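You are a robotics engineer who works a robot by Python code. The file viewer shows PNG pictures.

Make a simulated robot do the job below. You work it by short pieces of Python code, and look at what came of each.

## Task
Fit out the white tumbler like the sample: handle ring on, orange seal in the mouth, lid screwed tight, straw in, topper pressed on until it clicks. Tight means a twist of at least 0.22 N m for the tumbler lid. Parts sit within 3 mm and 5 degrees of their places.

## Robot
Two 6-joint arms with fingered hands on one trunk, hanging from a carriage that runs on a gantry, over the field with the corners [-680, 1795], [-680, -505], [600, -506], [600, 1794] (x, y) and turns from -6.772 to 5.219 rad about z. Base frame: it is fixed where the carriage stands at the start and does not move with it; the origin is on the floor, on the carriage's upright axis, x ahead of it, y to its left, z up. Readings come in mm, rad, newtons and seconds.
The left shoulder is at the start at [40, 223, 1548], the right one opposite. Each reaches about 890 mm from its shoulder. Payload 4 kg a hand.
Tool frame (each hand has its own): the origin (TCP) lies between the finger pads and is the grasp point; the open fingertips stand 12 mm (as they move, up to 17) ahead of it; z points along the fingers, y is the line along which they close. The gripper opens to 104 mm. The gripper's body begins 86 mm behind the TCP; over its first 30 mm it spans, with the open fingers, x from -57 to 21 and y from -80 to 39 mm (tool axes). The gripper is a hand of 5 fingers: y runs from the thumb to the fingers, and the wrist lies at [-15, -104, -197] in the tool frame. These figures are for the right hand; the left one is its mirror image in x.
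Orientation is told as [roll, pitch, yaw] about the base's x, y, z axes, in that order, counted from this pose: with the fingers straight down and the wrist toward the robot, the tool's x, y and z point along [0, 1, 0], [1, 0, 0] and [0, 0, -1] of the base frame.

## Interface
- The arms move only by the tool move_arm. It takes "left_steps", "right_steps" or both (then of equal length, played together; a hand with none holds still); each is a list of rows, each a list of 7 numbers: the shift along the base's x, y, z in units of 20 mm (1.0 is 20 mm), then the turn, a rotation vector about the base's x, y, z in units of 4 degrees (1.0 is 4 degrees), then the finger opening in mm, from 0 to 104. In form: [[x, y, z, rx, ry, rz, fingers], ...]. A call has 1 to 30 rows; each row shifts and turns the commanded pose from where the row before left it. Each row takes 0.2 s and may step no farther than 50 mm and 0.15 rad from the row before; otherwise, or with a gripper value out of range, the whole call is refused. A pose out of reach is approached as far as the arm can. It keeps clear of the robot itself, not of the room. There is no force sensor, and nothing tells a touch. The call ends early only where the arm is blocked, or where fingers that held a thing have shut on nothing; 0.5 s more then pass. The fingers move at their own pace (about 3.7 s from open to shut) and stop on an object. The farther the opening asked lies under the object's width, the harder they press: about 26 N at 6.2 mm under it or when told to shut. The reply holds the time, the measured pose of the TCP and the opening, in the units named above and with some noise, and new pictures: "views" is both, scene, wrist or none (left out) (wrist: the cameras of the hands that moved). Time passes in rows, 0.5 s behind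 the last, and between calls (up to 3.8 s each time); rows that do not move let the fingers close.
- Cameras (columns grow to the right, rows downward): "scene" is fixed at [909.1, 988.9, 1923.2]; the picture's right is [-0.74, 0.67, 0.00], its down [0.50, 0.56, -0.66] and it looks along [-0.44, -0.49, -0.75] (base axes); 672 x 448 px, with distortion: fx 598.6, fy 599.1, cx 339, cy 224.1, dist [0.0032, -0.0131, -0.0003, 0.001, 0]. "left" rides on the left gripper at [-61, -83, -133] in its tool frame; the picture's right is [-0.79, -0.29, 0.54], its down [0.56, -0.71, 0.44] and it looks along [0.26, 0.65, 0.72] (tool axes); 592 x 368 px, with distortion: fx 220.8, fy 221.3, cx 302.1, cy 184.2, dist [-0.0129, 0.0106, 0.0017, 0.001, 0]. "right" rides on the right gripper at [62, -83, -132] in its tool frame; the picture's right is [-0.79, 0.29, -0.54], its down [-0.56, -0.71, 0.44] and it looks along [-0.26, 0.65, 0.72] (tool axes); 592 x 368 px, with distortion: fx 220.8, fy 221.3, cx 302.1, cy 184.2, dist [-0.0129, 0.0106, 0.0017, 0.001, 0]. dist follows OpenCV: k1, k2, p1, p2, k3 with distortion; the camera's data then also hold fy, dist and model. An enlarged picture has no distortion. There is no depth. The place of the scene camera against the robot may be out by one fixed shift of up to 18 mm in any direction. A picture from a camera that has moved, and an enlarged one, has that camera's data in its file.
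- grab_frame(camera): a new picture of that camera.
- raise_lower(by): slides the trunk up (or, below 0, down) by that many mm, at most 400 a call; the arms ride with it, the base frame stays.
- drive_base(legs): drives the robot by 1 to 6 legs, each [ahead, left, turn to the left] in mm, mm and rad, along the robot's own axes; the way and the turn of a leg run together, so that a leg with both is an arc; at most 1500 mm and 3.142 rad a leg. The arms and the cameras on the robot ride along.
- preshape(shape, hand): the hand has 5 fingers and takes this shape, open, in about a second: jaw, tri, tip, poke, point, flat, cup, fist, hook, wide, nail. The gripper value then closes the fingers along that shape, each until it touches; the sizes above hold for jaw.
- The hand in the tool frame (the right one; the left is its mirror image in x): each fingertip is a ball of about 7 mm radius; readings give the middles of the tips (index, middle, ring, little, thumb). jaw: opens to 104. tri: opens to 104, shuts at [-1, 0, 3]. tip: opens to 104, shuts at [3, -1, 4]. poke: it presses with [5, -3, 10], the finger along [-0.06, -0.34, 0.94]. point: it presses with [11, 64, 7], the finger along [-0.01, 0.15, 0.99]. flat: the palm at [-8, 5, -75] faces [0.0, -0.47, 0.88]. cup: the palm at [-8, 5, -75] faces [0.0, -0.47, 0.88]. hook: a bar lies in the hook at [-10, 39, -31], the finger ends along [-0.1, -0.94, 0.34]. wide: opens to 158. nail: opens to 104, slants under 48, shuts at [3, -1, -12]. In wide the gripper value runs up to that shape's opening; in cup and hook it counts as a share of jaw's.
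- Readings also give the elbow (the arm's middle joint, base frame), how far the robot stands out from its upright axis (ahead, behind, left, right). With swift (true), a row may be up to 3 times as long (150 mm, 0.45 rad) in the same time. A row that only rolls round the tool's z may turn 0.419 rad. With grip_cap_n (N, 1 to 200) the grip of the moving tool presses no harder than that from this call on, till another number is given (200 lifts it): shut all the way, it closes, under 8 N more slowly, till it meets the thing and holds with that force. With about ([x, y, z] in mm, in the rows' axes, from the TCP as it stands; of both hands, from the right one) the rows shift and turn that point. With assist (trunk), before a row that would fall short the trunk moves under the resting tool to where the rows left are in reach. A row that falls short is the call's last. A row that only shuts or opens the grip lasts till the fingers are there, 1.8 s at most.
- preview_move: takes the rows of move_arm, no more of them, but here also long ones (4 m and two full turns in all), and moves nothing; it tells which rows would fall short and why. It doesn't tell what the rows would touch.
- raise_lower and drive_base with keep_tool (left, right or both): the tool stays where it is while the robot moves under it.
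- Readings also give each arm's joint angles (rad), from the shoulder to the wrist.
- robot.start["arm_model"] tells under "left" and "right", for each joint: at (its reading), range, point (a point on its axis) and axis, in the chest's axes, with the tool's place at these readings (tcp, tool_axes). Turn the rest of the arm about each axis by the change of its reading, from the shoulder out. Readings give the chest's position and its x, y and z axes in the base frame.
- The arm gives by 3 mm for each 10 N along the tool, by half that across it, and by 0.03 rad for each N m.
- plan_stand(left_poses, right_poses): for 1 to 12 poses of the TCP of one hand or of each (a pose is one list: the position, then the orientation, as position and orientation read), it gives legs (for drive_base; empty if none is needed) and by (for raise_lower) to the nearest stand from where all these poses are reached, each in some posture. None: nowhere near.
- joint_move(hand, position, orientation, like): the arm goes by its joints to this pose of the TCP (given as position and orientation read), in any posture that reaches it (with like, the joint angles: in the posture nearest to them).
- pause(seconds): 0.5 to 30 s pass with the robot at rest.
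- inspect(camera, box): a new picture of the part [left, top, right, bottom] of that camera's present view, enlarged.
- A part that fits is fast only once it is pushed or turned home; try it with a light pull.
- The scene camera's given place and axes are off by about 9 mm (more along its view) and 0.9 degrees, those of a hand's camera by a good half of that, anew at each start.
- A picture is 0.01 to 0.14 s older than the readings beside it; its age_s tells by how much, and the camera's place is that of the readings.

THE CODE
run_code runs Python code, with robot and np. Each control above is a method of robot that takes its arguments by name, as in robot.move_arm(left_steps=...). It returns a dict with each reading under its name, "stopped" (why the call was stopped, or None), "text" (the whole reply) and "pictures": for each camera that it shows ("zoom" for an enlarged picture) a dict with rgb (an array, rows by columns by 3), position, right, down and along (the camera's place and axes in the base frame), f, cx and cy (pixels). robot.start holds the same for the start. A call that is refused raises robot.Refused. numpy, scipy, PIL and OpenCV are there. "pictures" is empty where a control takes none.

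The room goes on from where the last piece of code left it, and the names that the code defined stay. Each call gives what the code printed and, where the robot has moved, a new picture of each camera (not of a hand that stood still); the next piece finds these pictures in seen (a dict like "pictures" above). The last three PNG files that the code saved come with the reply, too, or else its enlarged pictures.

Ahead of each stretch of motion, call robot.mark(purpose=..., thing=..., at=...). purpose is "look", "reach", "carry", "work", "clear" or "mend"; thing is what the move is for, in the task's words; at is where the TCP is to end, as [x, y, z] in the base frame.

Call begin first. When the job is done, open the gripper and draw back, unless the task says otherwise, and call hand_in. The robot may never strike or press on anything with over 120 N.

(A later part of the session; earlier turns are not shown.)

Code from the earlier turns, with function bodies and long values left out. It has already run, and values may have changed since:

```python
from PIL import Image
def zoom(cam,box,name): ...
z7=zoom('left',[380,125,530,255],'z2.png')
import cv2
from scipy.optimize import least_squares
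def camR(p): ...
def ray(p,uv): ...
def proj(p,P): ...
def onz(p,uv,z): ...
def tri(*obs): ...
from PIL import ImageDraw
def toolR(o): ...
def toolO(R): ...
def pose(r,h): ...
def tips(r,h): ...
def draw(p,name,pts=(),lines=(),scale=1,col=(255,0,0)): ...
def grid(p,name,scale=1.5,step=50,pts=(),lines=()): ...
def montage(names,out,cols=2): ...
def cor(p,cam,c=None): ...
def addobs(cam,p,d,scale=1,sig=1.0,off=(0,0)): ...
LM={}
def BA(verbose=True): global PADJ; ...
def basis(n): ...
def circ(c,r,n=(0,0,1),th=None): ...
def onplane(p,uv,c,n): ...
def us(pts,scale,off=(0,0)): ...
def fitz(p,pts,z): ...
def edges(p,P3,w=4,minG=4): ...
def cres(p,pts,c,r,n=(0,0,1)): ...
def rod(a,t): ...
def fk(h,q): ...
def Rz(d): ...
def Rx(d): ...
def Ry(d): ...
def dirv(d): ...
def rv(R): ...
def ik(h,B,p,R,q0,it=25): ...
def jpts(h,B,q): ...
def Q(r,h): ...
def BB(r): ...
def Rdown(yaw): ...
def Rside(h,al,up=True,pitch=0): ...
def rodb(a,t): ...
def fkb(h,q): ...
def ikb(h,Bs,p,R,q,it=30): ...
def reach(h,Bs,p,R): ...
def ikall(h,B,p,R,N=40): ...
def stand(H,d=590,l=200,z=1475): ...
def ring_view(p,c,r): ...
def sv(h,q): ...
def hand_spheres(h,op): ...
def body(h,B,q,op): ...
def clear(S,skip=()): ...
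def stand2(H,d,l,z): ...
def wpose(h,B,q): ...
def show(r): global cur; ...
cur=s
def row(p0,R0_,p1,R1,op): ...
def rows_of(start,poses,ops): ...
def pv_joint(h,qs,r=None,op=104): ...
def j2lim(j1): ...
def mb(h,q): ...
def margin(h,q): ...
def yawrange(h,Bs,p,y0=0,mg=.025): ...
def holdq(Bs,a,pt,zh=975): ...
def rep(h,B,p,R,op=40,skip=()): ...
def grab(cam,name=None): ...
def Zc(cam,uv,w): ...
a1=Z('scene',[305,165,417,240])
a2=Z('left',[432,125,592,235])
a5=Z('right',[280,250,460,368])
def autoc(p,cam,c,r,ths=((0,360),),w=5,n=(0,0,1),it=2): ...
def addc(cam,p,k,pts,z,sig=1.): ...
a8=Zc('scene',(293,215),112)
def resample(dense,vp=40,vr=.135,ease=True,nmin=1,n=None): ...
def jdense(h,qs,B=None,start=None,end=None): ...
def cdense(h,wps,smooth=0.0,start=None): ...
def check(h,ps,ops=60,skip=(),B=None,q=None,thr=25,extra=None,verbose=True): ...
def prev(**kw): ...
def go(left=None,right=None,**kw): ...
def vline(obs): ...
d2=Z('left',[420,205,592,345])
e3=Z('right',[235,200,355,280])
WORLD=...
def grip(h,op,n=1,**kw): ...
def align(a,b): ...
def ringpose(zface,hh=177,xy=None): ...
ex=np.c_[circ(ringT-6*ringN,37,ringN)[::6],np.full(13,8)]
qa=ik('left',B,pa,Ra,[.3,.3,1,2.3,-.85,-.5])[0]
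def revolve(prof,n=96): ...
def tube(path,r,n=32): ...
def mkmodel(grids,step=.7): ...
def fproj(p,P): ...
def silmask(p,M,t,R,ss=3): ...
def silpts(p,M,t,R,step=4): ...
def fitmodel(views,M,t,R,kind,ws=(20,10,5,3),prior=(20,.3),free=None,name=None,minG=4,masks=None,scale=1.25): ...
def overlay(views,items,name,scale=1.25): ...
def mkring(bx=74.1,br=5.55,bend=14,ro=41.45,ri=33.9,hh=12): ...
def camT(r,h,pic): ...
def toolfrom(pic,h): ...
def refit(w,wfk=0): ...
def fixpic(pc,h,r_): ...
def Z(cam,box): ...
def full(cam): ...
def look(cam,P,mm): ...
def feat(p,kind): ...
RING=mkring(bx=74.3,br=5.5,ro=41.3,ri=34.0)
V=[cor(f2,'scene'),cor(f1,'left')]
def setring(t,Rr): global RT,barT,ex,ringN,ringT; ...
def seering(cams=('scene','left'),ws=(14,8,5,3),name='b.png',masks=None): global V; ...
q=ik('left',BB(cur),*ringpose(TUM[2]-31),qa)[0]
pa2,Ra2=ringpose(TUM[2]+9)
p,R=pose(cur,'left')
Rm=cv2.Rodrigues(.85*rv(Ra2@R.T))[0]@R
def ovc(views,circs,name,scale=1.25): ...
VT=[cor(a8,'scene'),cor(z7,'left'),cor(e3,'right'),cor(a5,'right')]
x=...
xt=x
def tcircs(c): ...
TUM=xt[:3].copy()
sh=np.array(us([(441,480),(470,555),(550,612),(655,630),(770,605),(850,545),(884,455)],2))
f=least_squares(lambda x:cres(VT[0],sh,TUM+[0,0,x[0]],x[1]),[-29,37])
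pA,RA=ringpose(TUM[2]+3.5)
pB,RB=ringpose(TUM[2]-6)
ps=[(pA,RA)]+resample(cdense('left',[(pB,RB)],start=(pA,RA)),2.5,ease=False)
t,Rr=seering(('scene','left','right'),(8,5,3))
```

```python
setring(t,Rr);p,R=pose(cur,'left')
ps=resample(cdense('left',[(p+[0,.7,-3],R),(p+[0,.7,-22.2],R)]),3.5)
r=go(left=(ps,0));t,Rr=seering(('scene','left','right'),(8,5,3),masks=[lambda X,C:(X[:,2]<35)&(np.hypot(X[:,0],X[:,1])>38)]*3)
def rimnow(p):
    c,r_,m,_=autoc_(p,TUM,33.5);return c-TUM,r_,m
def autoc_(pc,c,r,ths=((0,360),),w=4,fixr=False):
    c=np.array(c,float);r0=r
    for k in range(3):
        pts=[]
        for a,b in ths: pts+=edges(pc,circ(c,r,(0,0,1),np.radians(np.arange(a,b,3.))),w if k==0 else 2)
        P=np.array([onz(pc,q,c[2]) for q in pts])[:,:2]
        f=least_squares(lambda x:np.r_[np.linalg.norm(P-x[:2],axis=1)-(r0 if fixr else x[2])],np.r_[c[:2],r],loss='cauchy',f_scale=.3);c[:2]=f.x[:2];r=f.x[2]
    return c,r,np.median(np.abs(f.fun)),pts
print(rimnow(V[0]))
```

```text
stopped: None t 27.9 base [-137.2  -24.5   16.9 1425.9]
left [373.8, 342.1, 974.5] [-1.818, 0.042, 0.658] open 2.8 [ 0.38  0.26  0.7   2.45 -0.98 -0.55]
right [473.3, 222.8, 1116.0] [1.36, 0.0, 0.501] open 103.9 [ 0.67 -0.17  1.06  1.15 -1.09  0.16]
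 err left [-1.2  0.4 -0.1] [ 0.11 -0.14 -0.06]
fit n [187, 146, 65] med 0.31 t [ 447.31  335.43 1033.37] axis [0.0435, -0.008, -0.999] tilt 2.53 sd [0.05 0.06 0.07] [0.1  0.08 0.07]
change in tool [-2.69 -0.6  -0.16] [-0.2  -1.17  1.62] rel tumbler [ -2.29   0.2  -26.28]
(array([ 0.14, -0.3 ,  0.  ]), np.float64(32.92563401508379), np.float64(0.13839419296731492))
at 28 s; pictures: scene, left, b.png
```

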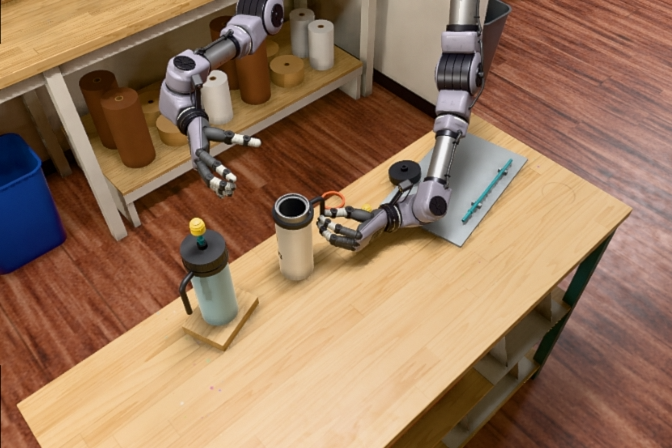

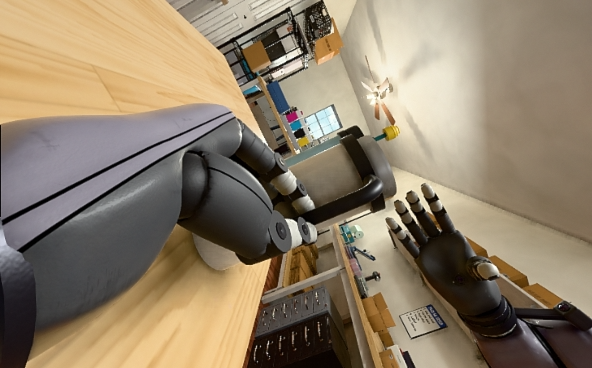

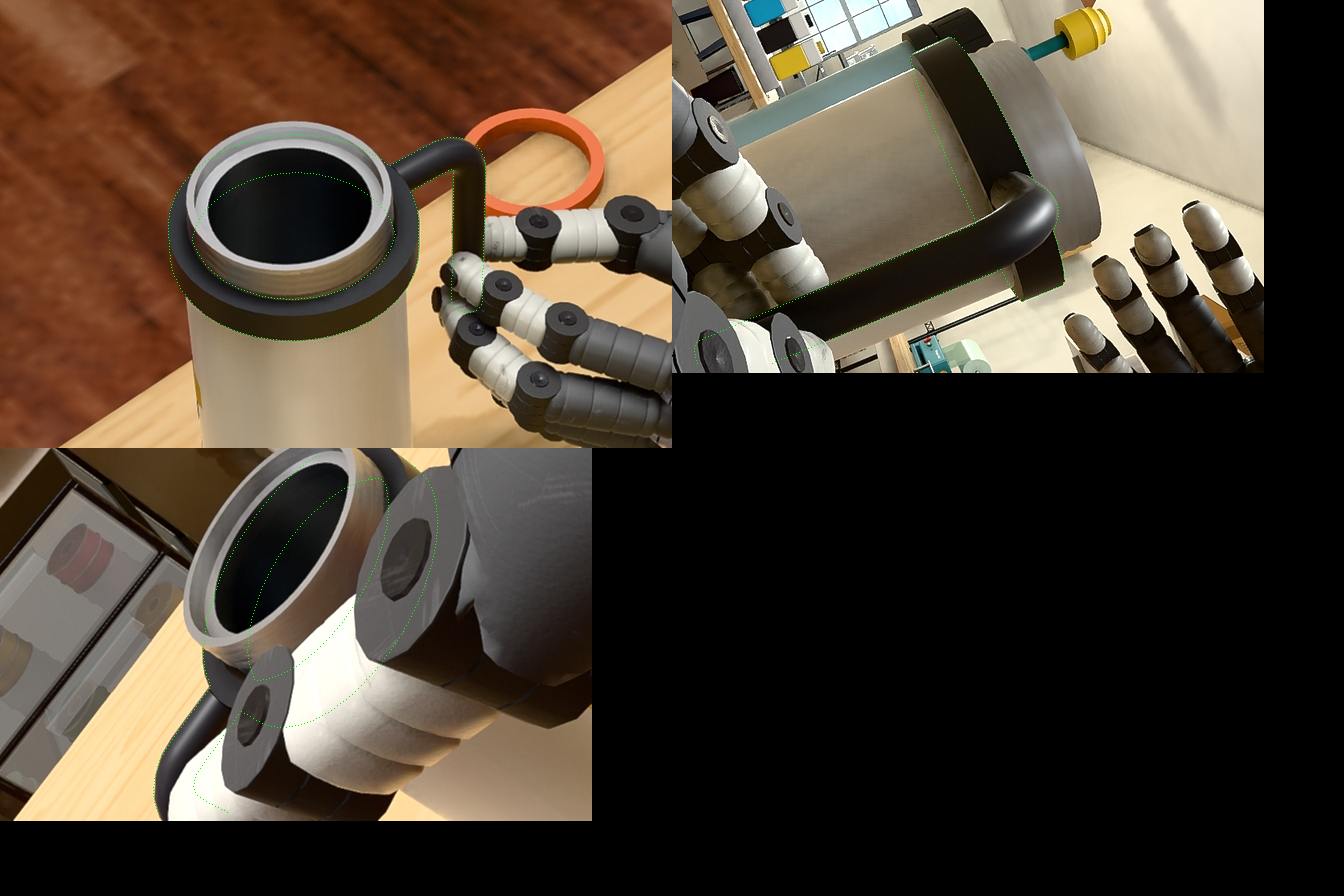

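```python
p,R=pose(cur,'left')
r=go(left=([(p+[.8,-.1,0],R),(p+[1.7,-.2,0],R)],0))
robot.mark(purpose='clear',thing='handle ring',at=(p-60*dirv(-53)).tolist())
r=grip('left',24)
t,Rr=seering(('scene','left','right'),(8,5,3),masks=[lambda X,C:(X[:,2]<35)&(np.hypot(X[:,0],X[:,1])>38)]*3)
print(rimnow(V[0]),autoc_(V[0],TUM+[0,0,-6.2],27,((135,335),))[:3])
```

```text
stopped: None t 28.4 base [-137.1  -24.5   16.9 1425.8]
left [375.1, 340.2, 974.2] [-1.818, 0.042, 0.658] open 2.8 [ 0.38  0.26  0.69  2.45 -0.98 -0.55]
right [473.5, 222.7, 1116.0] [1.36, 0.0, 0.501] open 103.9 [ 0.67 -0.17  1.06  1.15 -1.09  0.16]
 err left [-0.4 -1.7 -0.3] [0. 0. 0.]
stopped: None t 29.8 base [-137.3  -24.6   16.9 1425.8]
left [375.6, 340.8, 972.5] [-1.817, 0.043, 0.658] open 24.8 [ 0.38  0.26  0.69  2.45 -0.98 -0.55]
right [473.1, 222.6, 1115.9] [1.36, 0.002, 0.501] open 103.9 [ 0.67 -0.17  1.06  1.15 -1.09  0.16]
[[-6.7, 19.9, 4.3], [9.7, 20.0, 4.5], [28.3, 18.9, 0.5], [46.9, 18.2, -11.3], [1.3, -20.2, 3.9]]
fit n [183, 136, 15] med 0.34 t [ 448.69  335.   1030.94] axis [0.0092, 0.0011, -1.0] tilt 0.53 sd [0.06 0.08 0.07] [0.11 0.09 0.09]
change in tool [-2.62 -0.44 -1.21] [-0.87  0.37  0.58] rel tumbler [ -0.91  -0.23 -28.72]
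(array([-0.25,  0.26,  0.  ]), np.float64(33.53082037897363), np.float64(0.0806061937849627)) (array([ 449.33,  335.39, 1053.46]), np.float64(26.94682835544133), np.float64(0.0077167354520071285))
at 30 s; pictures: scene, left, b.png
```

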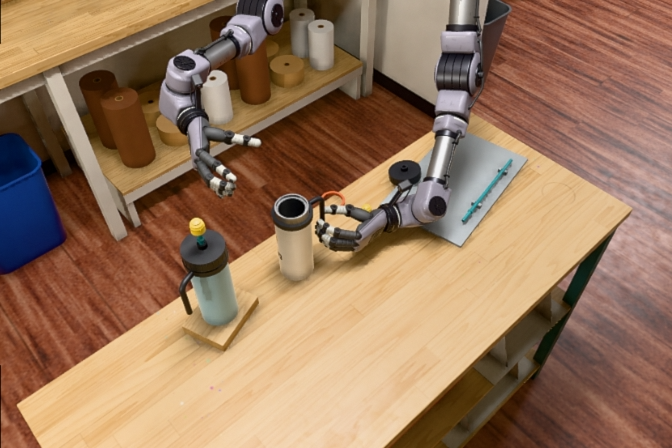

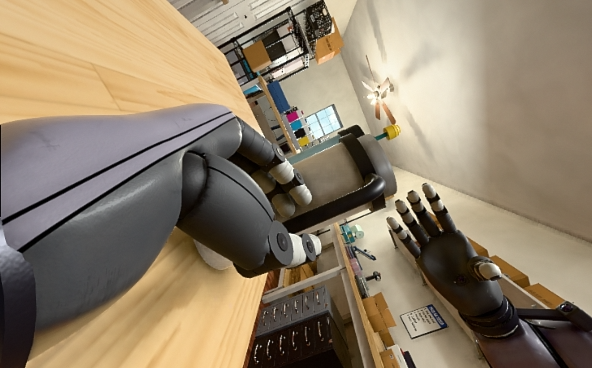

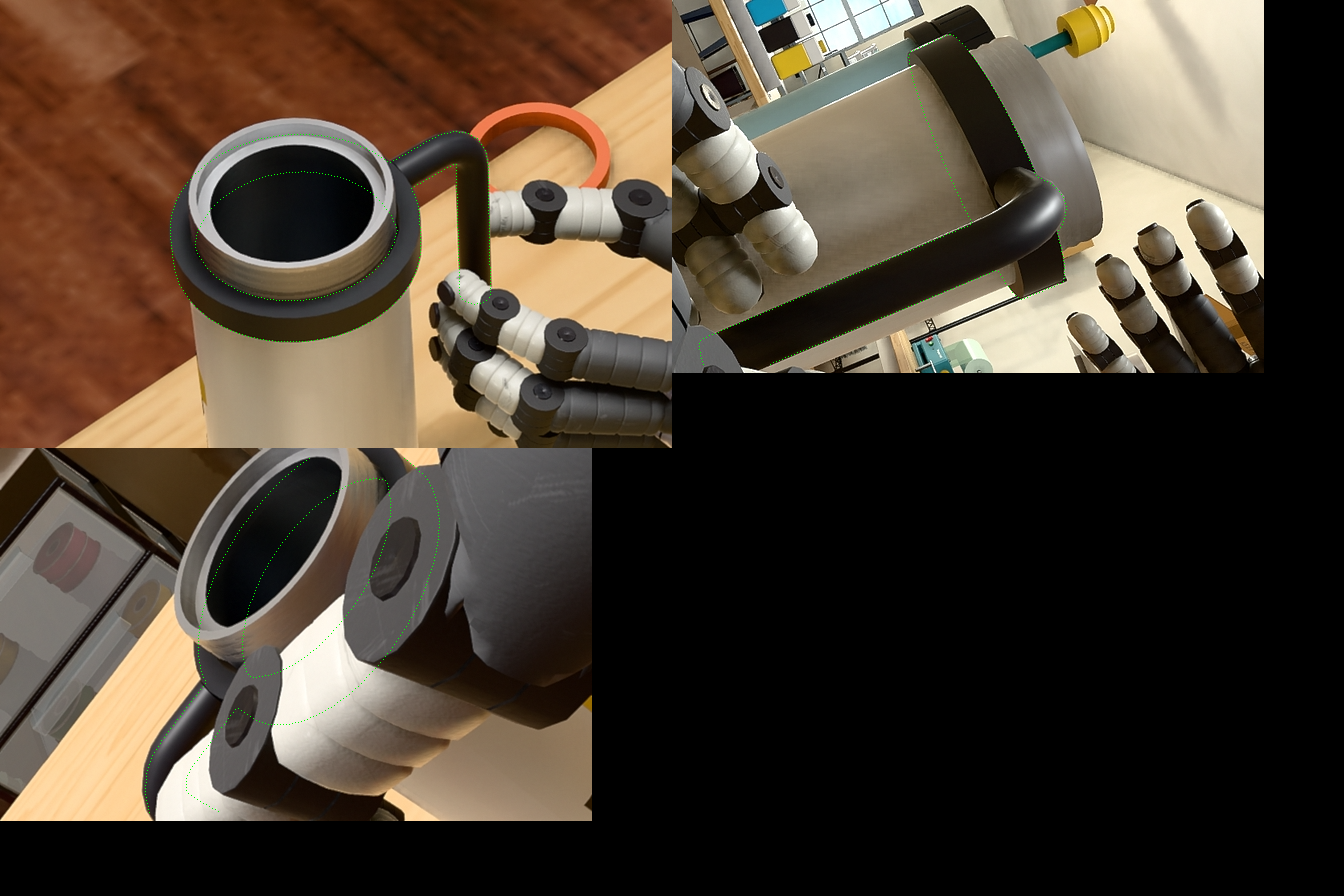

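```python
RINGPOSE=(t,Rr);TUM[:2]=[449.35,335.42];hb=t+Rr@[74.3,0,0];print('handle az',np.degrees(np.arctan2(Rr[1,0],Rr[0,0])))
WORLD['tum']=(*TUM[:2],37.5,860,TUM[2]);WORLD['ring']=(*TUM[:2],41.5,1031,1043);WORLD['bar']=(*hb[:2],6,955,1043);WORLD['arm']=(*(t+Rr@[55,0,0])[:2],12,1031,1043)
va=cor(a1,'scene');cs=LM['seal'].copy()
print('outer',autoc_(va,cs,29.9,w=3)[:3],'inner',autoc_(va,cs,24.4,w=3)[:3])
bot=np.array(us([(190,478),(240,531),(330,553),(420,531),(470,482)],2));f=least_squares(lambda x:cres(va,bot,cs+[0,0,x[0]],29.95),[-8]);print('height',f.x)
SEAL=mkmodel([revolve([(30,0),(24.5,0),(24.5,8),(30,8),(30,0)])])
ts,Rs=fitmodel([va,cor(a2,'left'),cor(d2,'left')],SEAL,cs-[0,0,8],np.eye(3),'orange',ws=(8,5,3),prior=(5,5,5,.01,.01,.001),name='a.png',scale=1)
def rightS():
    S=body('right',BB(cur),Q(cur,'right'),cur['right_opening']);return S
_clear=clear
def clear(S,skip=()):
    o=_clear(S,skip)
    if 'other' not in skip:
        T=rightS();o['other']=(np.linalg.norm(S[:,None,:3]-T[None,:,:3],axis=2)-S[:,None,3]-T[None,:,3]).min()
    return o
B=BB(cur);p,R=pose(cur,'left');Rseal=Rdown(-50);pseal=np.r_[ts[:2],871.]
qs1=ik('left',B,p-32*dirv(-53)+[0,0,4],R,Q(cur,'left'))[0]
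qs3=ik('left',B,pseal+[0,0,22],Rseal,[.2,-.09,1.5,.53,-1.5,-1.2])[0];print(qs1,qs3)
ps=resample(jdense('left',[qs1,qs3]),30,.14);ops=np.interp(np.arange(len(ps)),[0,2,len(ps)-2],[25,25,72]);check('left',ps,ops,thr=30)
```

```text
handle az 176.9438417344532
outer (array([258.98, 241.8 , 867.72]), np.float64(29.831875441894258), np.float64(0.10334738743168614)) inner (array([258.99, 241.87, 867.72]), np.float64(24.37077296054422), np.float64(0.10355167345335659))
height [-7.96]
fit n [164, 142, 79] med 0.69 t [258.76 241.97 859.7 ] axis [-0.0024, 0.0025, 1.0] tilt 0.2 sd [0.06 0.1  0.1 ] [0.25 0.2  0.06]
[ 0.35  0.31  0.72  2.47 -1.   -0.52] [ 0.13 -0.1   1.65  0.49 -1.51 -1.13]
0 [368. 353. 973.] [ 0.38  0.28  0.68  2.46 -1.   -0.54] e0.000 dq0.02 sv0.12 m0.40 {'table': 13, 'tum': 22, 'bar': 5}
1 [352. 358. 982.] [ 0.34  0.31  0.74  2.47 -1.03 -0.52] e0.000 dq0.06 sv0.14 m0.39 {'table': 17, 'bar': 10}
2 [340. 336. 996.] [ 0.3   0.31  0.83  2.44 -1.08 -0.52] e0.000 dq0.09 sv0.17 m0.42 {'table': 23, 'bar': 0, 'arm': 29}
3 [ 326.  312. 1004.] [ 0.27  0.31  0.92  2.39 -1.13 -0.53] e0.000 dq0.09 sv0.19 m0.47 {'table': 29, 'bar': 6}
4 [ 312.  287. 1006.] [ 0.24  0.3   1.    2.31 -1.18 -0.54] e0.000 dq0.08 sv0.22 m0.50 {'bar': 6}
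5 [ 299.  262. 1002.] [ 0.21  0.29  1.07  2.22 -1.22 -0.56] e0.000 dq0.10 sv0.23 m0.49 {'bar': 20}
6 [287. 241. 995.] [ 0.2   0.27  1.14  2.11 -1.25 -0.58] e0.000 dq0.10 sv0.25 m0.47 {}
7 [277. 223. 984.] [ 0.18  0.25  1.19  2.   -1.28 -0.61] e0.000 dq0.11 sv0.27 m0.45 {}
8 [269. 209. 972.] [ 0.17  0.23  1.25  1.89 -1.31 -0.64] e0.000 dq0.12 sv0.28 m0.43 {}
9 [262. 198. 959.] [ 0.16  0.21  1.29  1.77 -1.34 -0.67] e0.000 dq0.12 sv0.30 m0.41 {}
10 [256. 191. 945.] [ 0.15  0.18  1.34  1.64 -1.36 -0.71] e0.000 dq0.12 sv0.31 m0.38 {}
11 [253. 186. 932.] [ 0.15  0.16  1.38  1.52 -1.38 -0.75] e0.000 dq0.13 sv0.33 m0.36 {}
12 [251. 185. 919.] [ 0.14  0.13  1.42  1.39 -1.4  -0.79] e0.000 dq0.13 sv0.35 m0.33 {}
13 [250. 188. 909.] [ 0.14  0.1   1.46  1.26 -1.42 -0.84] e0.000 dq0.13 sv0.37 m0.30 {'seal': 24}
14 [250. 192. 900.] [ 0.13  0.07  1.5   1.13 -1.44 -0.89] e0.000 dq0.13 sv0.39 m0.27 {'table': 22, 'seal': 14}
15 [252. 200. 893.] [ 0.13  0.03  1.53  0.99 -1.46 -0.94] e0.000 dq0.14 sv0.41 m0.23 {'table': 12, 'seal': 5}
16 [254. 209. 889.] [ 0.13 -0.    1.57  0.85 -1.47 -0.99] e0.000 dq0.14 sv0.43 m0.20 {'table': 9, 'seal': 0}
17 [256. 221. 888.] [ 0.13 -0.04  1.6   0.71 -1.49 -1.04] e0.000 dq0.14 sv0.45 m0.16 {'table': 11, 'seal': 1}
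18 [258. 235. 890.] [ 0.13 -0.08  1.63  0.57 -1.5  -1.1 ] e0.000 dq0.14 sv0.46 m0.12 {'table': 17, 'seal': 9}
19 [259. 242. 893.] [ 0.13 -0.1   1.65  0.49 -1.51 -1.13] e0.000 dq0.07 sv0.46 m0.10 {'table': 21, 'topper': 24, 'seal': 15}
at 30 s; pictures: a.png
```

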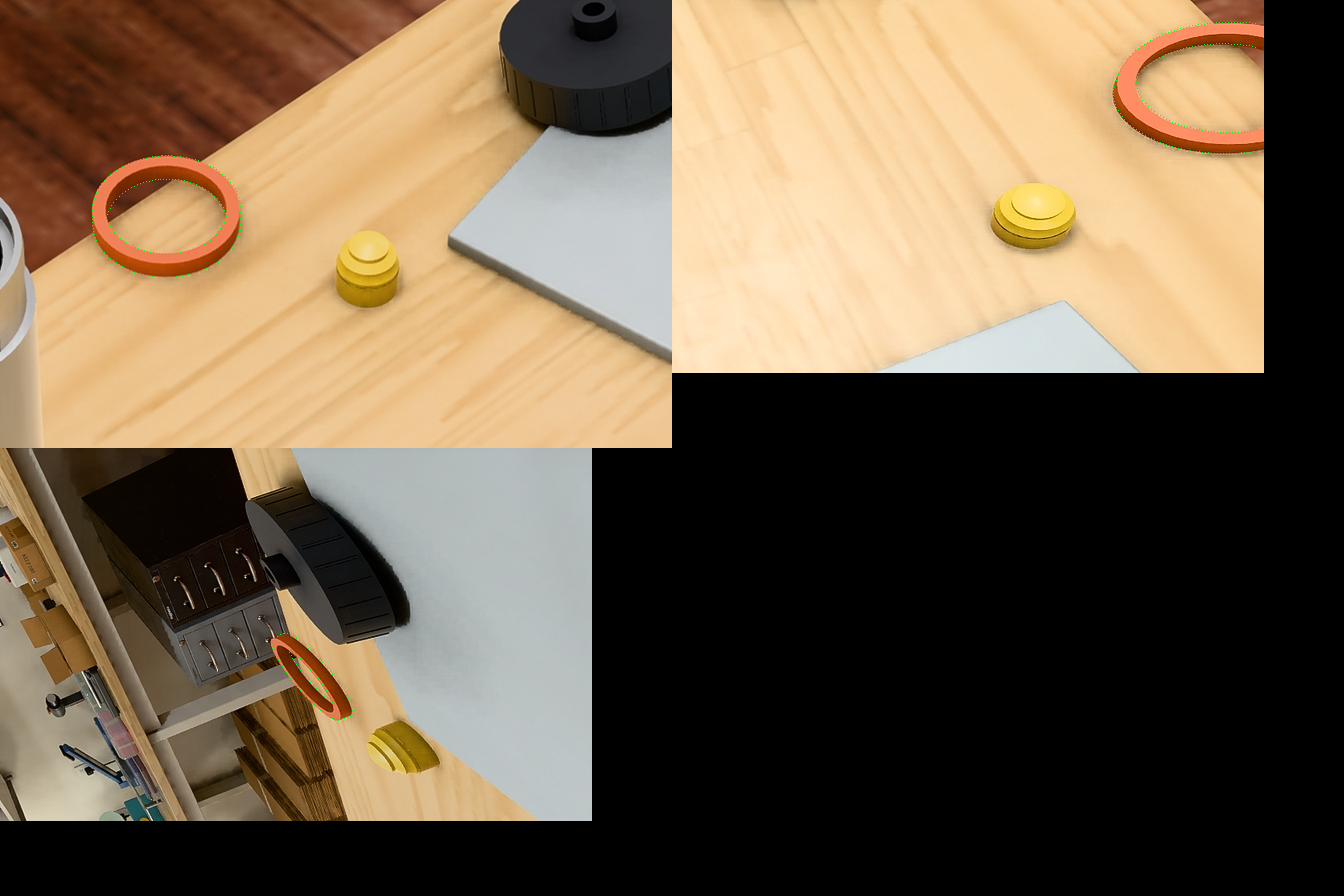

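```python
def slerp(Ra,Rb,u): return cv2.Rodrigues(u*rv(Rb@Ra.T))[0]@Ra
D=cdense('left',[(p-38*dirv(-53)+[0,0,4],R),([305,362,985],slerp(R,Rseal,.2)),([264,258,930],slerp(R,Rseal,.85)),(pseal+[0,0,22],Rseal)],18)
ps=resample(D,25,.14);ops=np.interp(np.arange(len(ps)),[0,2,len(ps)-2],[25,25,72]);check('left',ps,ops,thr=30);prev(left=(ps,ops))
```

```text
0 [368. 350. 974.] [ 0.37  0.28  0.69  2.46 -1.   -0.54] e0.000 dq0.02 sv0.12 m0.40 {'table': 14, 'tum': 20, 'bar': 5}
1 [352. 368. 977.] [ 0.34  0.32  0.73  2.46 -1.01 -0.52] e0.000 dq0.04 sv0.14 m0.40 {'table': 18, 'bar': 22}
2 [336. 368. 979.] [ 0.31  0.36  0.82  2.39 -1.04 -0.52] e0.000 dq0.09 sv0.16 m0.47 {'table': 29, 'bar': 26}
3 [322. 365. 982.] [ 0.28  0.39  0.91  2.31 -1.06 -0.53] e0.000 dq0.09 sv0.19 m0.55 {}
4 [308. 362. 984.] [ 0.25  0.42  1.    2.24 -1.08 -0.54] e0.000 dq0.09 sv0.21 m0.62 {}
5 [302. 354. 981.] [ 0.24  0.43  1.05  2.15 -1.1  -0.57] e0.000 dq0.09 sv0.22 m0.63 {}
6 [298. 344. 976.] [ 0.24  0.42  1.1   2.05 -1.13 -0.59] e0.000 dq0.10 sv0.23 m0.62 {}
7 [294. 335. 971.] [ 0.24  0.41  1.16  1.95 -1.15 -0.61] e0.000 dq0.11 sv0.25 m0.61 {}
8 [291. 325. 966.] [ 0.23  0.4   1.23  1.84 -1.17 -0.63] e0.000 dq0.11 sv0.27 m0.60 {}
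9 [287. 316. 960.] [ 0.22  0.38  1.3   1.72 -1.2  -0.64] e0.000 dq0.12 sv0.29 m0.58 {'bar': 25}
10 [283. 306. 955.] [ 0.21  0.36  1.37  1.6  -1.23 -0.65] e0.000 dq0.12 sv0.31 m0.56 {'bar': 21}
11 [279. 296. 950.] [ 0.2   0.33  1.44  1.47 -1.27 -0.67] e0.000 dq0.13 sv0.33 m0.53 {'bar': 15}
12 [275. 287. 945.] [ 0.19  0.28  1.5   1.33 -1.31 -0.69] e0.000 dq0.13 sv0.36 m0.48 {'bar': 17}
13 [272. 277. 940.] [ 0.18  0.23  1.57  1.19 -1.37 -0.73] e0.000 dq0.14 sv0.39 m0.43 {'bar': 27}
14 [268. 268. 935.] [ 0.16  0.17  1.62  1.05 -1.42 -0.78] e0.000 dq0.15 sv0.42 m0.37 {}
15 [264. 258. 929.] [ 0.15  0.1   1.66  0.89 -1.48 -0.85] e0.000 dq0.15 sv0.44 m0.30 {}
16 [262. 252. 915.] [ 0.15  0.02  1.67  0.74 -1.51 -0.95] e0.000 dq0.16 sv0.45 m0.22 {'topper': 28}
17 [260. 245. 900.] [ 0.14 -0.06  1.66  0.57 -1.52 -1.07] e0.000 dq0.16 sv0.46 m0.14 {'table': 27, 'topper': 24, 'seal': 21}
18 [259. 242. 893.] [ 0.13 -0.1   1.65  0.49 -1.51 -1.13] e0.000 dq0.08 sv0.46 m0.10 {'table': 21, 'topper': 24, 'seal': 15}
['every row is in reach']
at 30 s; pictures: scene
```

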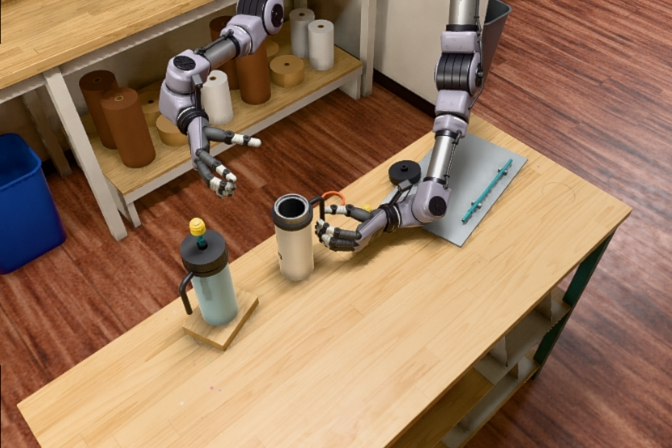

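```python
D=cdense('left',[(p-38*dirv(-53)+[0,0,4],R),([292,364,985],slerp(R,Rseal,.2)),([261,258,930],slerp(R,Rseal,.85)),(pseal+[0,0,20],Rseal)],18)
ps=resample(D,25,.14);ops=np.interp(np.arange(len(ps)),[0,2,len(ps)-2],[25,25,72])
robot.mark(purpose='reach',thing='orange seal',at=pseal.tolist())
r=go(left=(ps,ops));print(r['left_fingertips'])
V=[look('scene',ts+[0,0,15],170),look('left',ts+[0,0,10],130)]
overlay(V,[(SEAL,ts,np.eye(3))],'a.png');print(tips(cur,'left'))
t_,R_=fitmodel([V[1]],SEAL,ts,np.eye(3),'orange',ws=(8,5,3),prior=(5,5,.01,.001,.001,.001))
```

```text
stopped: None t 34.1 base [-137.3  -24.6   16.9 1425.8]
left [257.7, 241.5, 892.4] [-0.004, 0.002, -0.882] open 72.1 [ 0.13 -0.09  1.65  0.5  -1.52 -1.13]
right [473.2, 222.6, 1115.9] [1.36, 0.002, 0.501] open 103.9 [ 0.67 -0.17  1.06  1.15 -1.09  0.16]
 err left [-1.06 -0.47  1.4 ] [-0.06  0.25 -0.53]
[[-9.4, 42.7, 4.1], [9.8, 43.1, 4.2], [29.5, 43.1, 1.2], [50.9, 39.3, -12.1], [0.2, -42.7, 3.0]]
[[277.57 202.56 888.25]
 [292.64 214.45 888.07]
 [307.86 226.98 891.  ]
 [322.03 243.52 904.22]
 [230.7  274.59 889.48]]
fit n [265] med 0.3 t [258.23 241.22 859.7 ] axis [0.0149, -0.0002, 0.9999] tilt 0.85 sd [0.03 0.04 0.01] [0.06 0.1  0.06]
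at 34 s; pictures: scene, left, a.png
```

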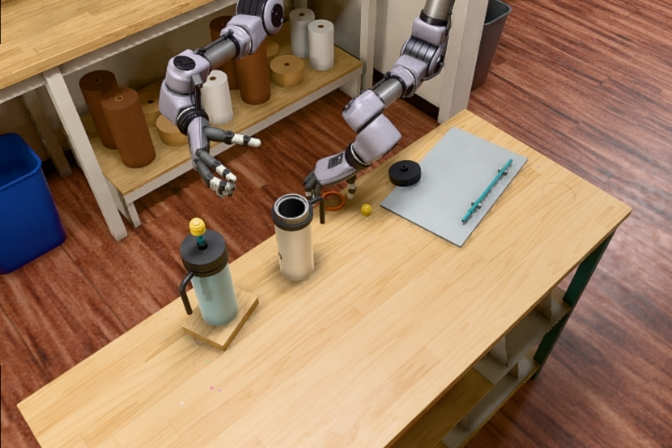

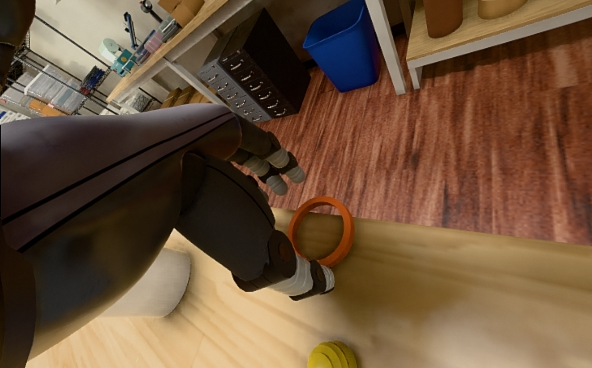

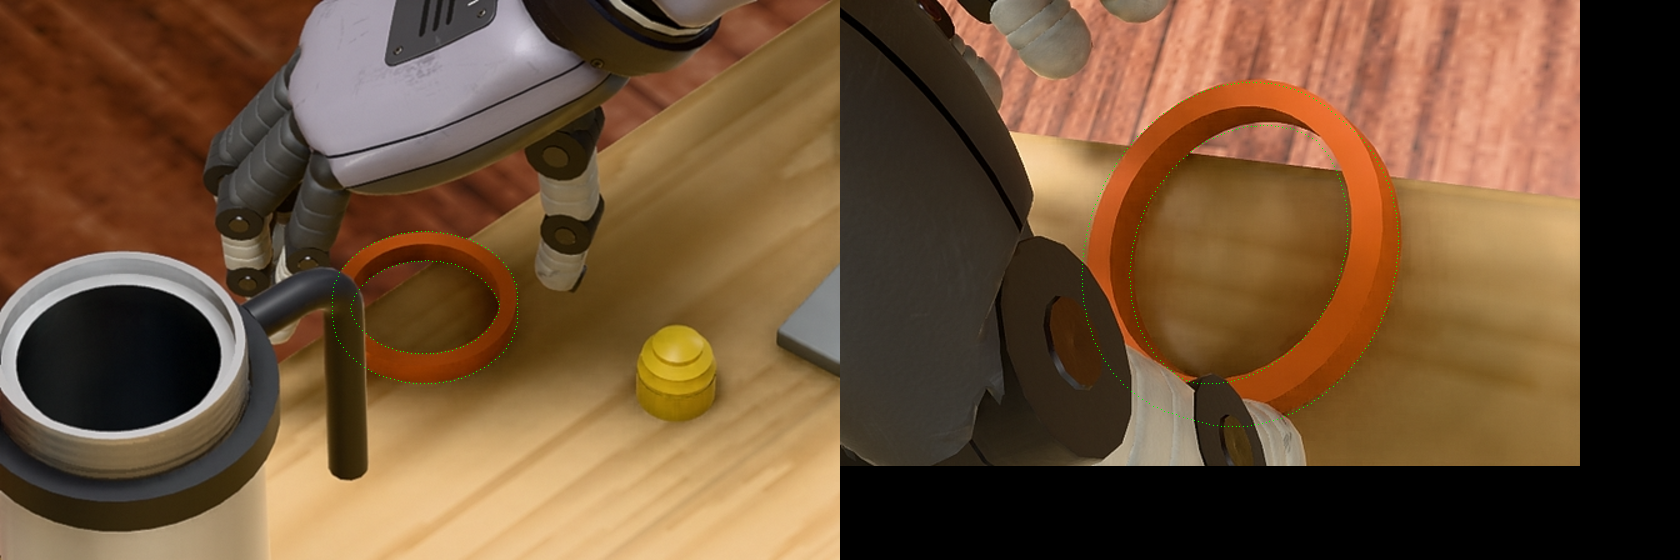

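```python
pseal=np.r_[258.6,241.7,870.8]-.6*Rseal[:,1]
ps=resample(cdense('left',[(pseal,Rseal)]),7)
r=go(left=(ps,np.linspace(72,66,len(ps))));print(tips(cur,'left'))
r=grip('left',54.5);print(tips(cur,'left'))
V=[look('scene',ts+[0,0,15],170),look('left',ts+[0,0,10],130)]
t_,R_=fitmodel(V,SEAL,ts,np.eye(3),'orange',ws=(8,5,3),prior=(5,5,5,.1,.1,.001),name='a.png')
```

```text
stopped: None t 35.5 base [-137.2  -24.6   16.9 1425.9]
left [259.0, 241.3, 872.5] [-0.002, 0.004, -0.872] open 65.8 [ 0.13 -0.09  1.58  0.5  -1.45 -1.16]
right [473.2, 222.5, 1115.9] [1.36, 0.0, 0.501] open 103.9 [ 0.67 -0.17  1.06  1.15 -1.09  0.16]
 err left [ 0.79 -0.86  1.7 ] [0.1  0.24 0.04]
[[277.71 205.19 868.36]
 [292.48 216.68 868.22]
 [307.39 228.94 870.88]
 [324.95 243.36 884.13]
 [233.88 271.8  869.76]]
stopped: None t 36.8 base [-137.1  -24.6   16.9 1425.8]
left [259.3, 241.3, 872.7] [-0.002, 0.004, -0.872] open 54.3 [ 0.14 -0.09  1.58  0.5  -1.45 -1.16]
right [473.4, 222.5, 1116.0] [1.36, 0.0, 0.501] open 103.9 [ 0.67 -0.17  1.06  1.15 -1.09  0.16]
[[-8.9, 35.9, 4.2], [9.9, 36.2, 3.2], [30.2, 31.9, 1.4], [49.9, 31.9, -12.0], [-0.6, -33.0, 3.2]]
[[275.56 208.1  868.37]
 [290.15 219.96 869.34]
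 [302.94 236.31 871.11]
 [318.07 248.96 884.47]
 [237.6  266.18 869.63]]
fit n [110, 151] med 0.67 t [261.41 239.38 859.38] axis [0.0347, -0.0303, 0.9989] tilt 2.64 sd [0.07 0.08 0.11] [0.33 0.23 0.06]
at 37 s; pictures: scene, left, a.png
```

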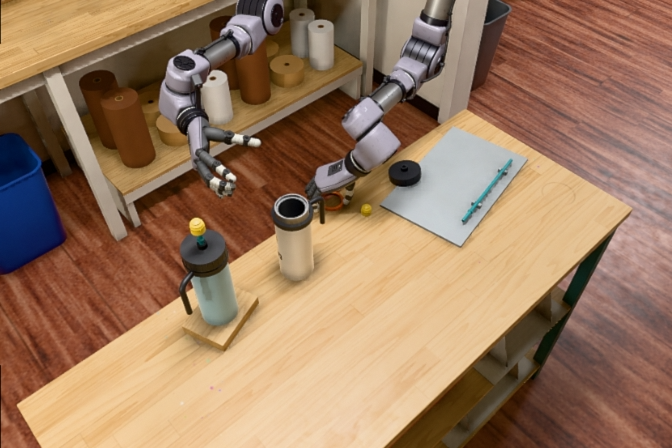

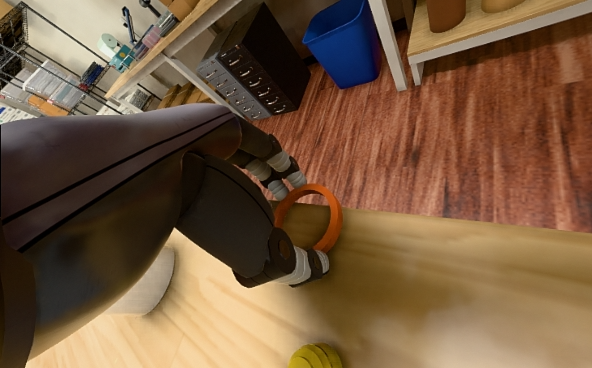

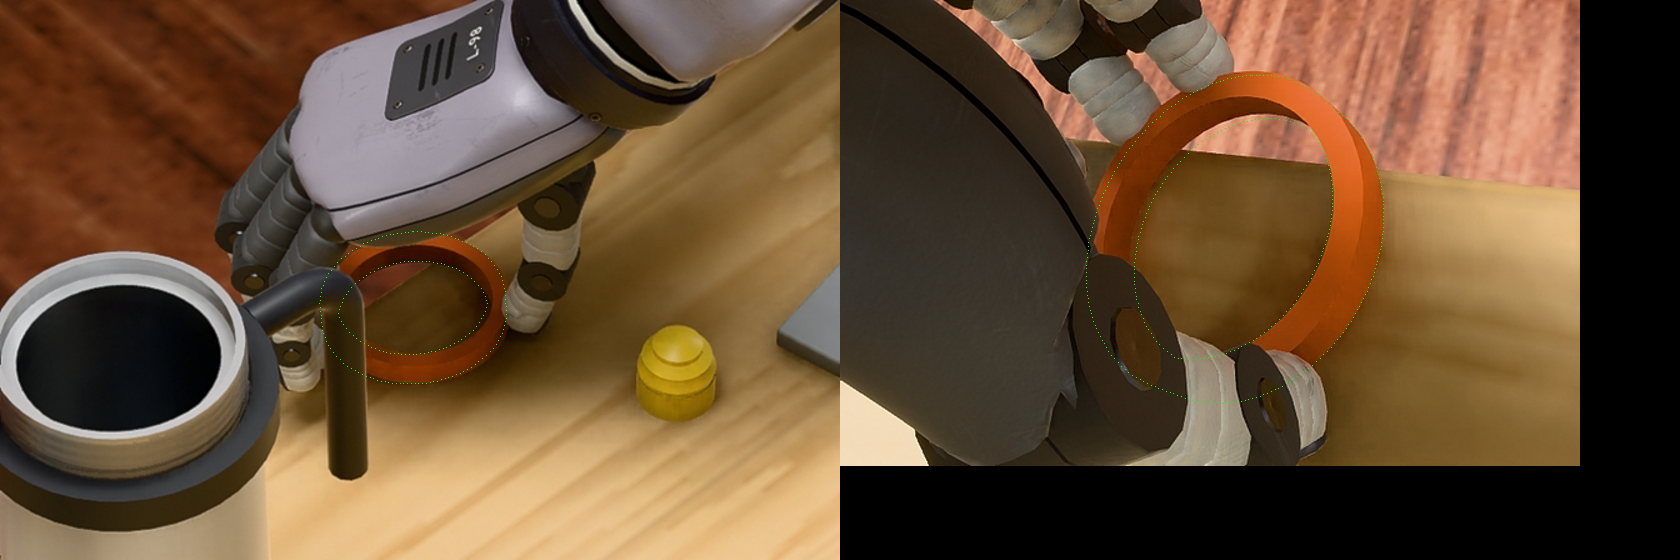

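```python
p,R=pose(cur,'left');sealT=R.T@(t_-p);sealR=R.T@R_;print(sealT)
def seeseal(cams=('scene','left'),ws=(10,6,4,3),name='a.png',prior=(8,8,8,.2,.2,.001)):
    global V,sealT,sealR
    p,R=pose(cur,'left');V=[look(c,p+R@sealT+[0,0,6],135) for c in cams]
    t,Rr=fitmodel(V,SEAL,p+R@sealT,R@sealR,'orange',ws=ws,prior=prior,name=name,scale=1.25 if len(cams)<3 else 1)
    print('in tool',R.T@(t-p),'change',R.T@(t-p)-sealT,'axis',np.degrees(R.T@Rr[:,2])[:2],'rel tumbler',t-TUM);sealT=R.T@(t-p);sealR=R.T@Rr;return t,Rr
robot.mark(purpose='carry',thing='orange seal',at=(TUM+[0,0,9]).tolist())
ps=resample(cdense('left',[(p+[1,1,3],R),(p+[22,24,12],R)]),7)
r=go(left=(ps,54.5));print(r['left_fingertips']);t,Rr=seeseal()
```

```text
[ 0.41  2.88 13.3 ]
stopped: None t 38.7 base [-137.3  -24.6   16.9 1425.8]
left [280.2, 266.8, 883.4] [0.001, 0.002, -0.866] open 55.3 [ 0.21 -0.04  1.52  0.55 -1.46 -1.14]
right [473.1, 222.6, 1115.9] [1.36, 0.002, 0.501] open 103.9 [ 0.67 -0.17  1.06  1.15 -1.09  0.16]
 err left [-1.1  1.5 -1.3] [ 0.02 -0.21  0.34]
[[-8.8, 34.2, 4.4], [10.3, 34.4, 3.0], [27.5, 28.2, 0.8], [49.0, 27.8, -11.8], [0.4, -37.4, 3.4]]
fit n [118, 214] med 0.42 t [280.69 266.85 870.35] axis [0.0145, 0.0266, 0.9995] tilt 1.74 sd [0.07 0.06 0.1 ] [0.2  0.11 0.06]
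in tool [ 0.39  0.31 13.05] change [-0.02 -2.57 -0.25] axis [ 1.68 -0.74] rel tumbler [-168.66  -68.57 -189.31]
at 39 s; pictures: scene, left, a.png
```

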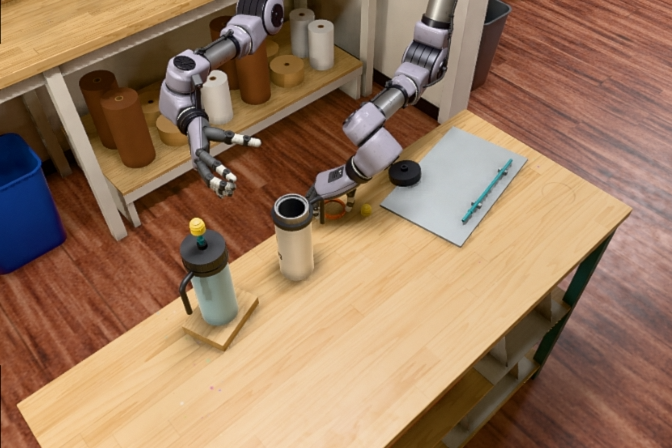

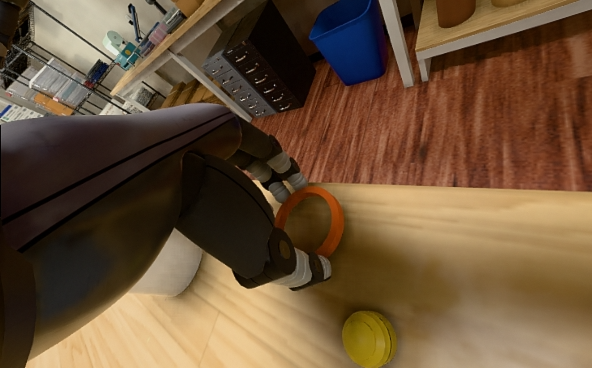

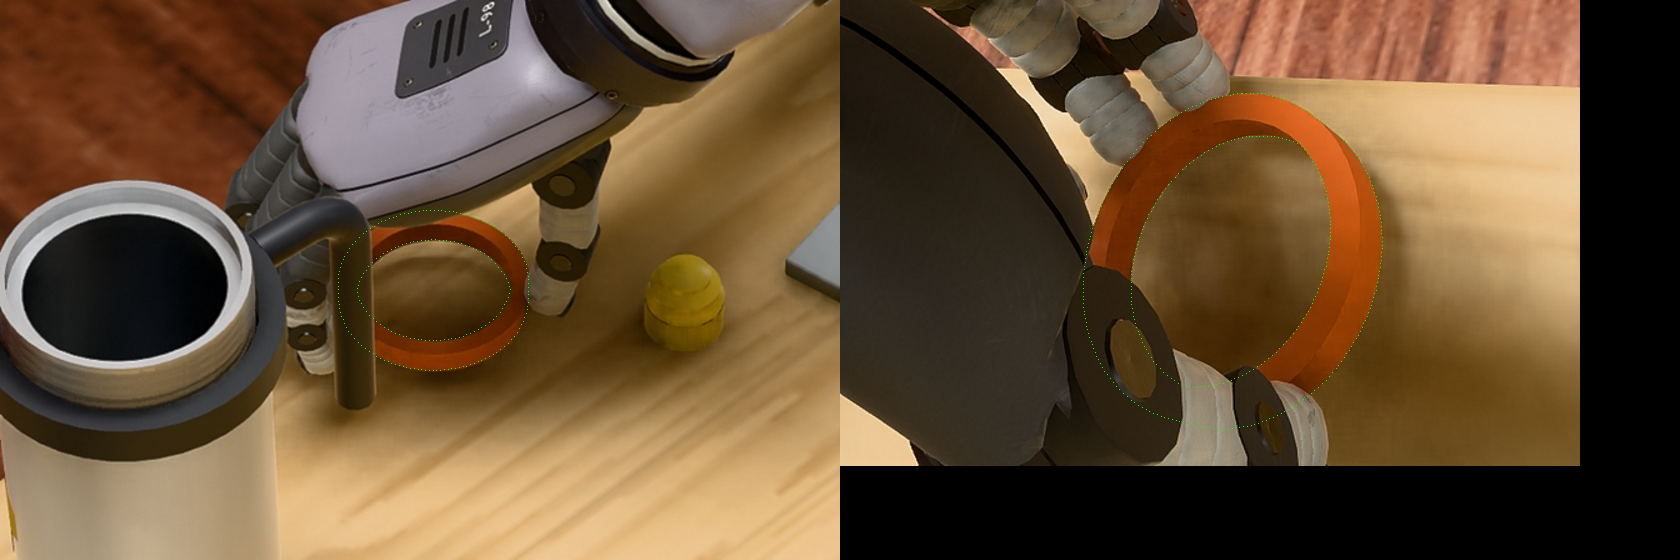

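```python
WORLD.pop('seal')
def sealpose(zb,yaw=-35):
    R=Rdown(yaw);R=align(R@sealR[:,2],[0,0,1])@R;return np.r_[TUM[:2],zb]-R@sealT,R
p,R=pose(cur,'left');pa,Ra=sealpose(TUM[2]+7)
exs=np.c_[circ(sealT-[0,0,4],27)[::6],np.full(13,5)]
D=cdense('left',[([296,282,1010],slerp(R,Ra,.2)),([330,300,1105],slerp(R,Ra,.5)),(pa+[-15,-5,25],Ra),(pa,Ra)],36)
ps=resample(D,28,.14);check('left',ps,56,extra=exs,thr=45);prev(left=(ps,54.5))
print(rep('left',BB(cur),*sealpose(TUM[2]-2),60))
```

```text
0 [282. 268. 897.] [ 0.21 -0.04  1.56  0.54 -1.49 -1.12] e0.000 dq0.04 sv0.47 m0.16 {'table': 23, 'topper': 23}
1 [285. 272. 924.] [ 0.22 -0.04  1.63  0.54 -1.55 -1.07] e0.000 dq0.07 sv0.47 m0.16 {'topper': 40}
2 [289. 275. 951.] [ 0.24 -0.04  1.69  0.53 -1.62 -1.02] e0.000 dq0.06 sv0.45 m0.16 {'bar': 43}
3 [292. 278. 978.] [ 0.27 -0.04  1.74  0.54 -1.68 -0.97] e0.000 dq0.06 sv0.44 m0.16 {'bar': 39, 'arm': 45}
4 [ 297.  282. 1004.] [ 0.3  -0.03  1.79  0.54 -1.73 -0.92] e0.000 dq0.06 sv0.42 m0.17 {'bar': 37, 'arm': 41}
5 [ 304.  286. 1031.] [ 0.34 -0.03  1.81  0.54 -1.78 -0.87] e0.000 dq0.05 sv0.41 m0.18 {'ring': 44, 'bar': 30, 'arm': 31}
6 [ 312.  291. 1056.] [ 0.39 -0.03  1.82  0.54 -1.83 -0.83] e0.000 dq0.05 sv0.40 m0.18 {'tum': 39, 'ring': 42, 'bar': 33, 'arm': 32}
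7 [ 322.  296. 1081.] [ 0.45 -0.03  1.83  0.54 -1.86 -0.78] e0.000 dq0.06 sv0.39 m0.14 {'tum': 42, 'bar': 40}
8 [ 341.  303. 1100.] [ 0.51 -0.03  1.78  0.52 -1.87 -0.75] e0.000 dq0.07 sv0.41 m0.14 {'tum': 45}
9 [ 366.  310. 1105.] [ 0.58 -0.03  1.68  0.49 -1.82 -0.75] e0.000 dq0.10 sv0.45 m0.18 {'tum': 38}
10 [ 392.  318. 1105.] [ 0.65 -0.04  1.56  0.46 -1.76 -0.75] e0.000 dq0.12 sv0.48 m0.25 {'tum': 31}
11 [ 418.  326. 1102.] [ 0.71 -0.04  1.43  0.44 -1.69 -0.76] e0.000 dq0.13 sv0.44 m0.31 {'tum': 28, 'ring': 44, 'arm': 45}
12 [ 442.  333. 1091.] [ 0.77 -0.04  1.28  0.43 -1.6  -0.78] e0.000 dq0.15 sv0.39 m0.32 {'tum': 17, 'ring': 33, 'arm': 35, 'other': 39}
13 [ 449.  335. 1080.] [ 0.78 -0.04  1.22  0.43 -1.55 -0.8 ] e0.000 dq0.06 sv0.36 m0.32 {'tum': 5, 'ring': 22, 'arm': 27, 'other': 36}
['every row is in reach']
[ 0.77 -0.04  1.2   0.43 -1.53 -0.81] sv 0.36 m 0.32 {'tum': -1}
at 39 s; pictures: scene
```

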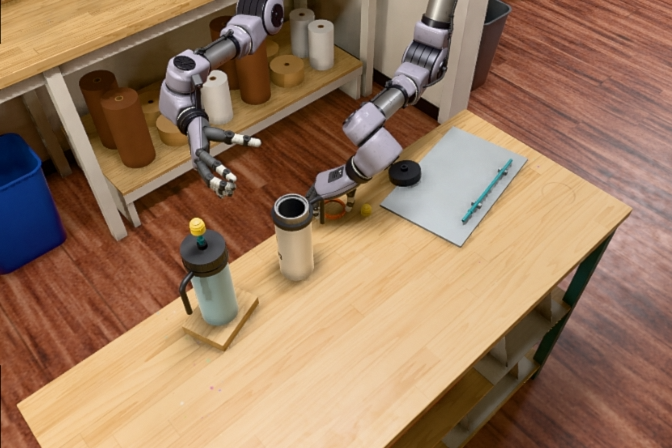

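```python
ps=resample(D,22,.14)
r=go(left=(ps,54.5));print(r['left_fingertips']);t,Rr=seeseal(('scene','left','right'))
for v in V: print(rimnow(v))
ovc(V,tcircs(TUM)[:2],'b.png',1)
```

```text
stopped: None t 42.8 base [-137.3  -24.6   16.9 1425.8]
left [450.2, 337.4, 1079.9] [0.03, 0.015, -0.611] open 54.6 [ 0.79 -0.04  1.21  0.43 -1.55 -0.81]
right [473.1, 222.7, 1115.9] [1.36, 0.002, 0.501] open 103.9 [ 0.67 -0.17  1.06  1.15 -1.09  0.16]
 err left [1.41 2.53 0.2 ] [ 0.1   0.07 -0.02]
[[-8.8, 34.2, 4.4], [10.3, 34.4, 3.0], [27.5, 28.2, 0.8], [49.0, 27.8, -11.8], [0.4, -37.4, 3.4]]
fit n [159, 210, 179] med 0.67 t [ 449.33  338.32 1068.46] axis [0.0103, 0.0019, 0.9999] tilt 0.6 sd [0.04 0.04 0.03] [0.08 0.11 0.06]
in tool [-0.09 -1.07 11.46] change [-0.48 -1.38 -1.59] axis [ 2.14 -0.44] rel tumbler [-0.02  2.9   8.8 ]
(array([-0.08, -0.29,  0.  ]), np.float64(33.61165523141302), np.float64(0.07724159802977226))
(array([ 0.32, -0.2 ,  0.  ]), np.float64(33.05259923760396), np.float64(0.10620581603616586))
(array([-0.02,  0.94,  0.  ]), np.float64(33.67626448198784), np.float64(0.08243335636377935))
at 43 s; pictures: scene, left, a.png, b.png
```

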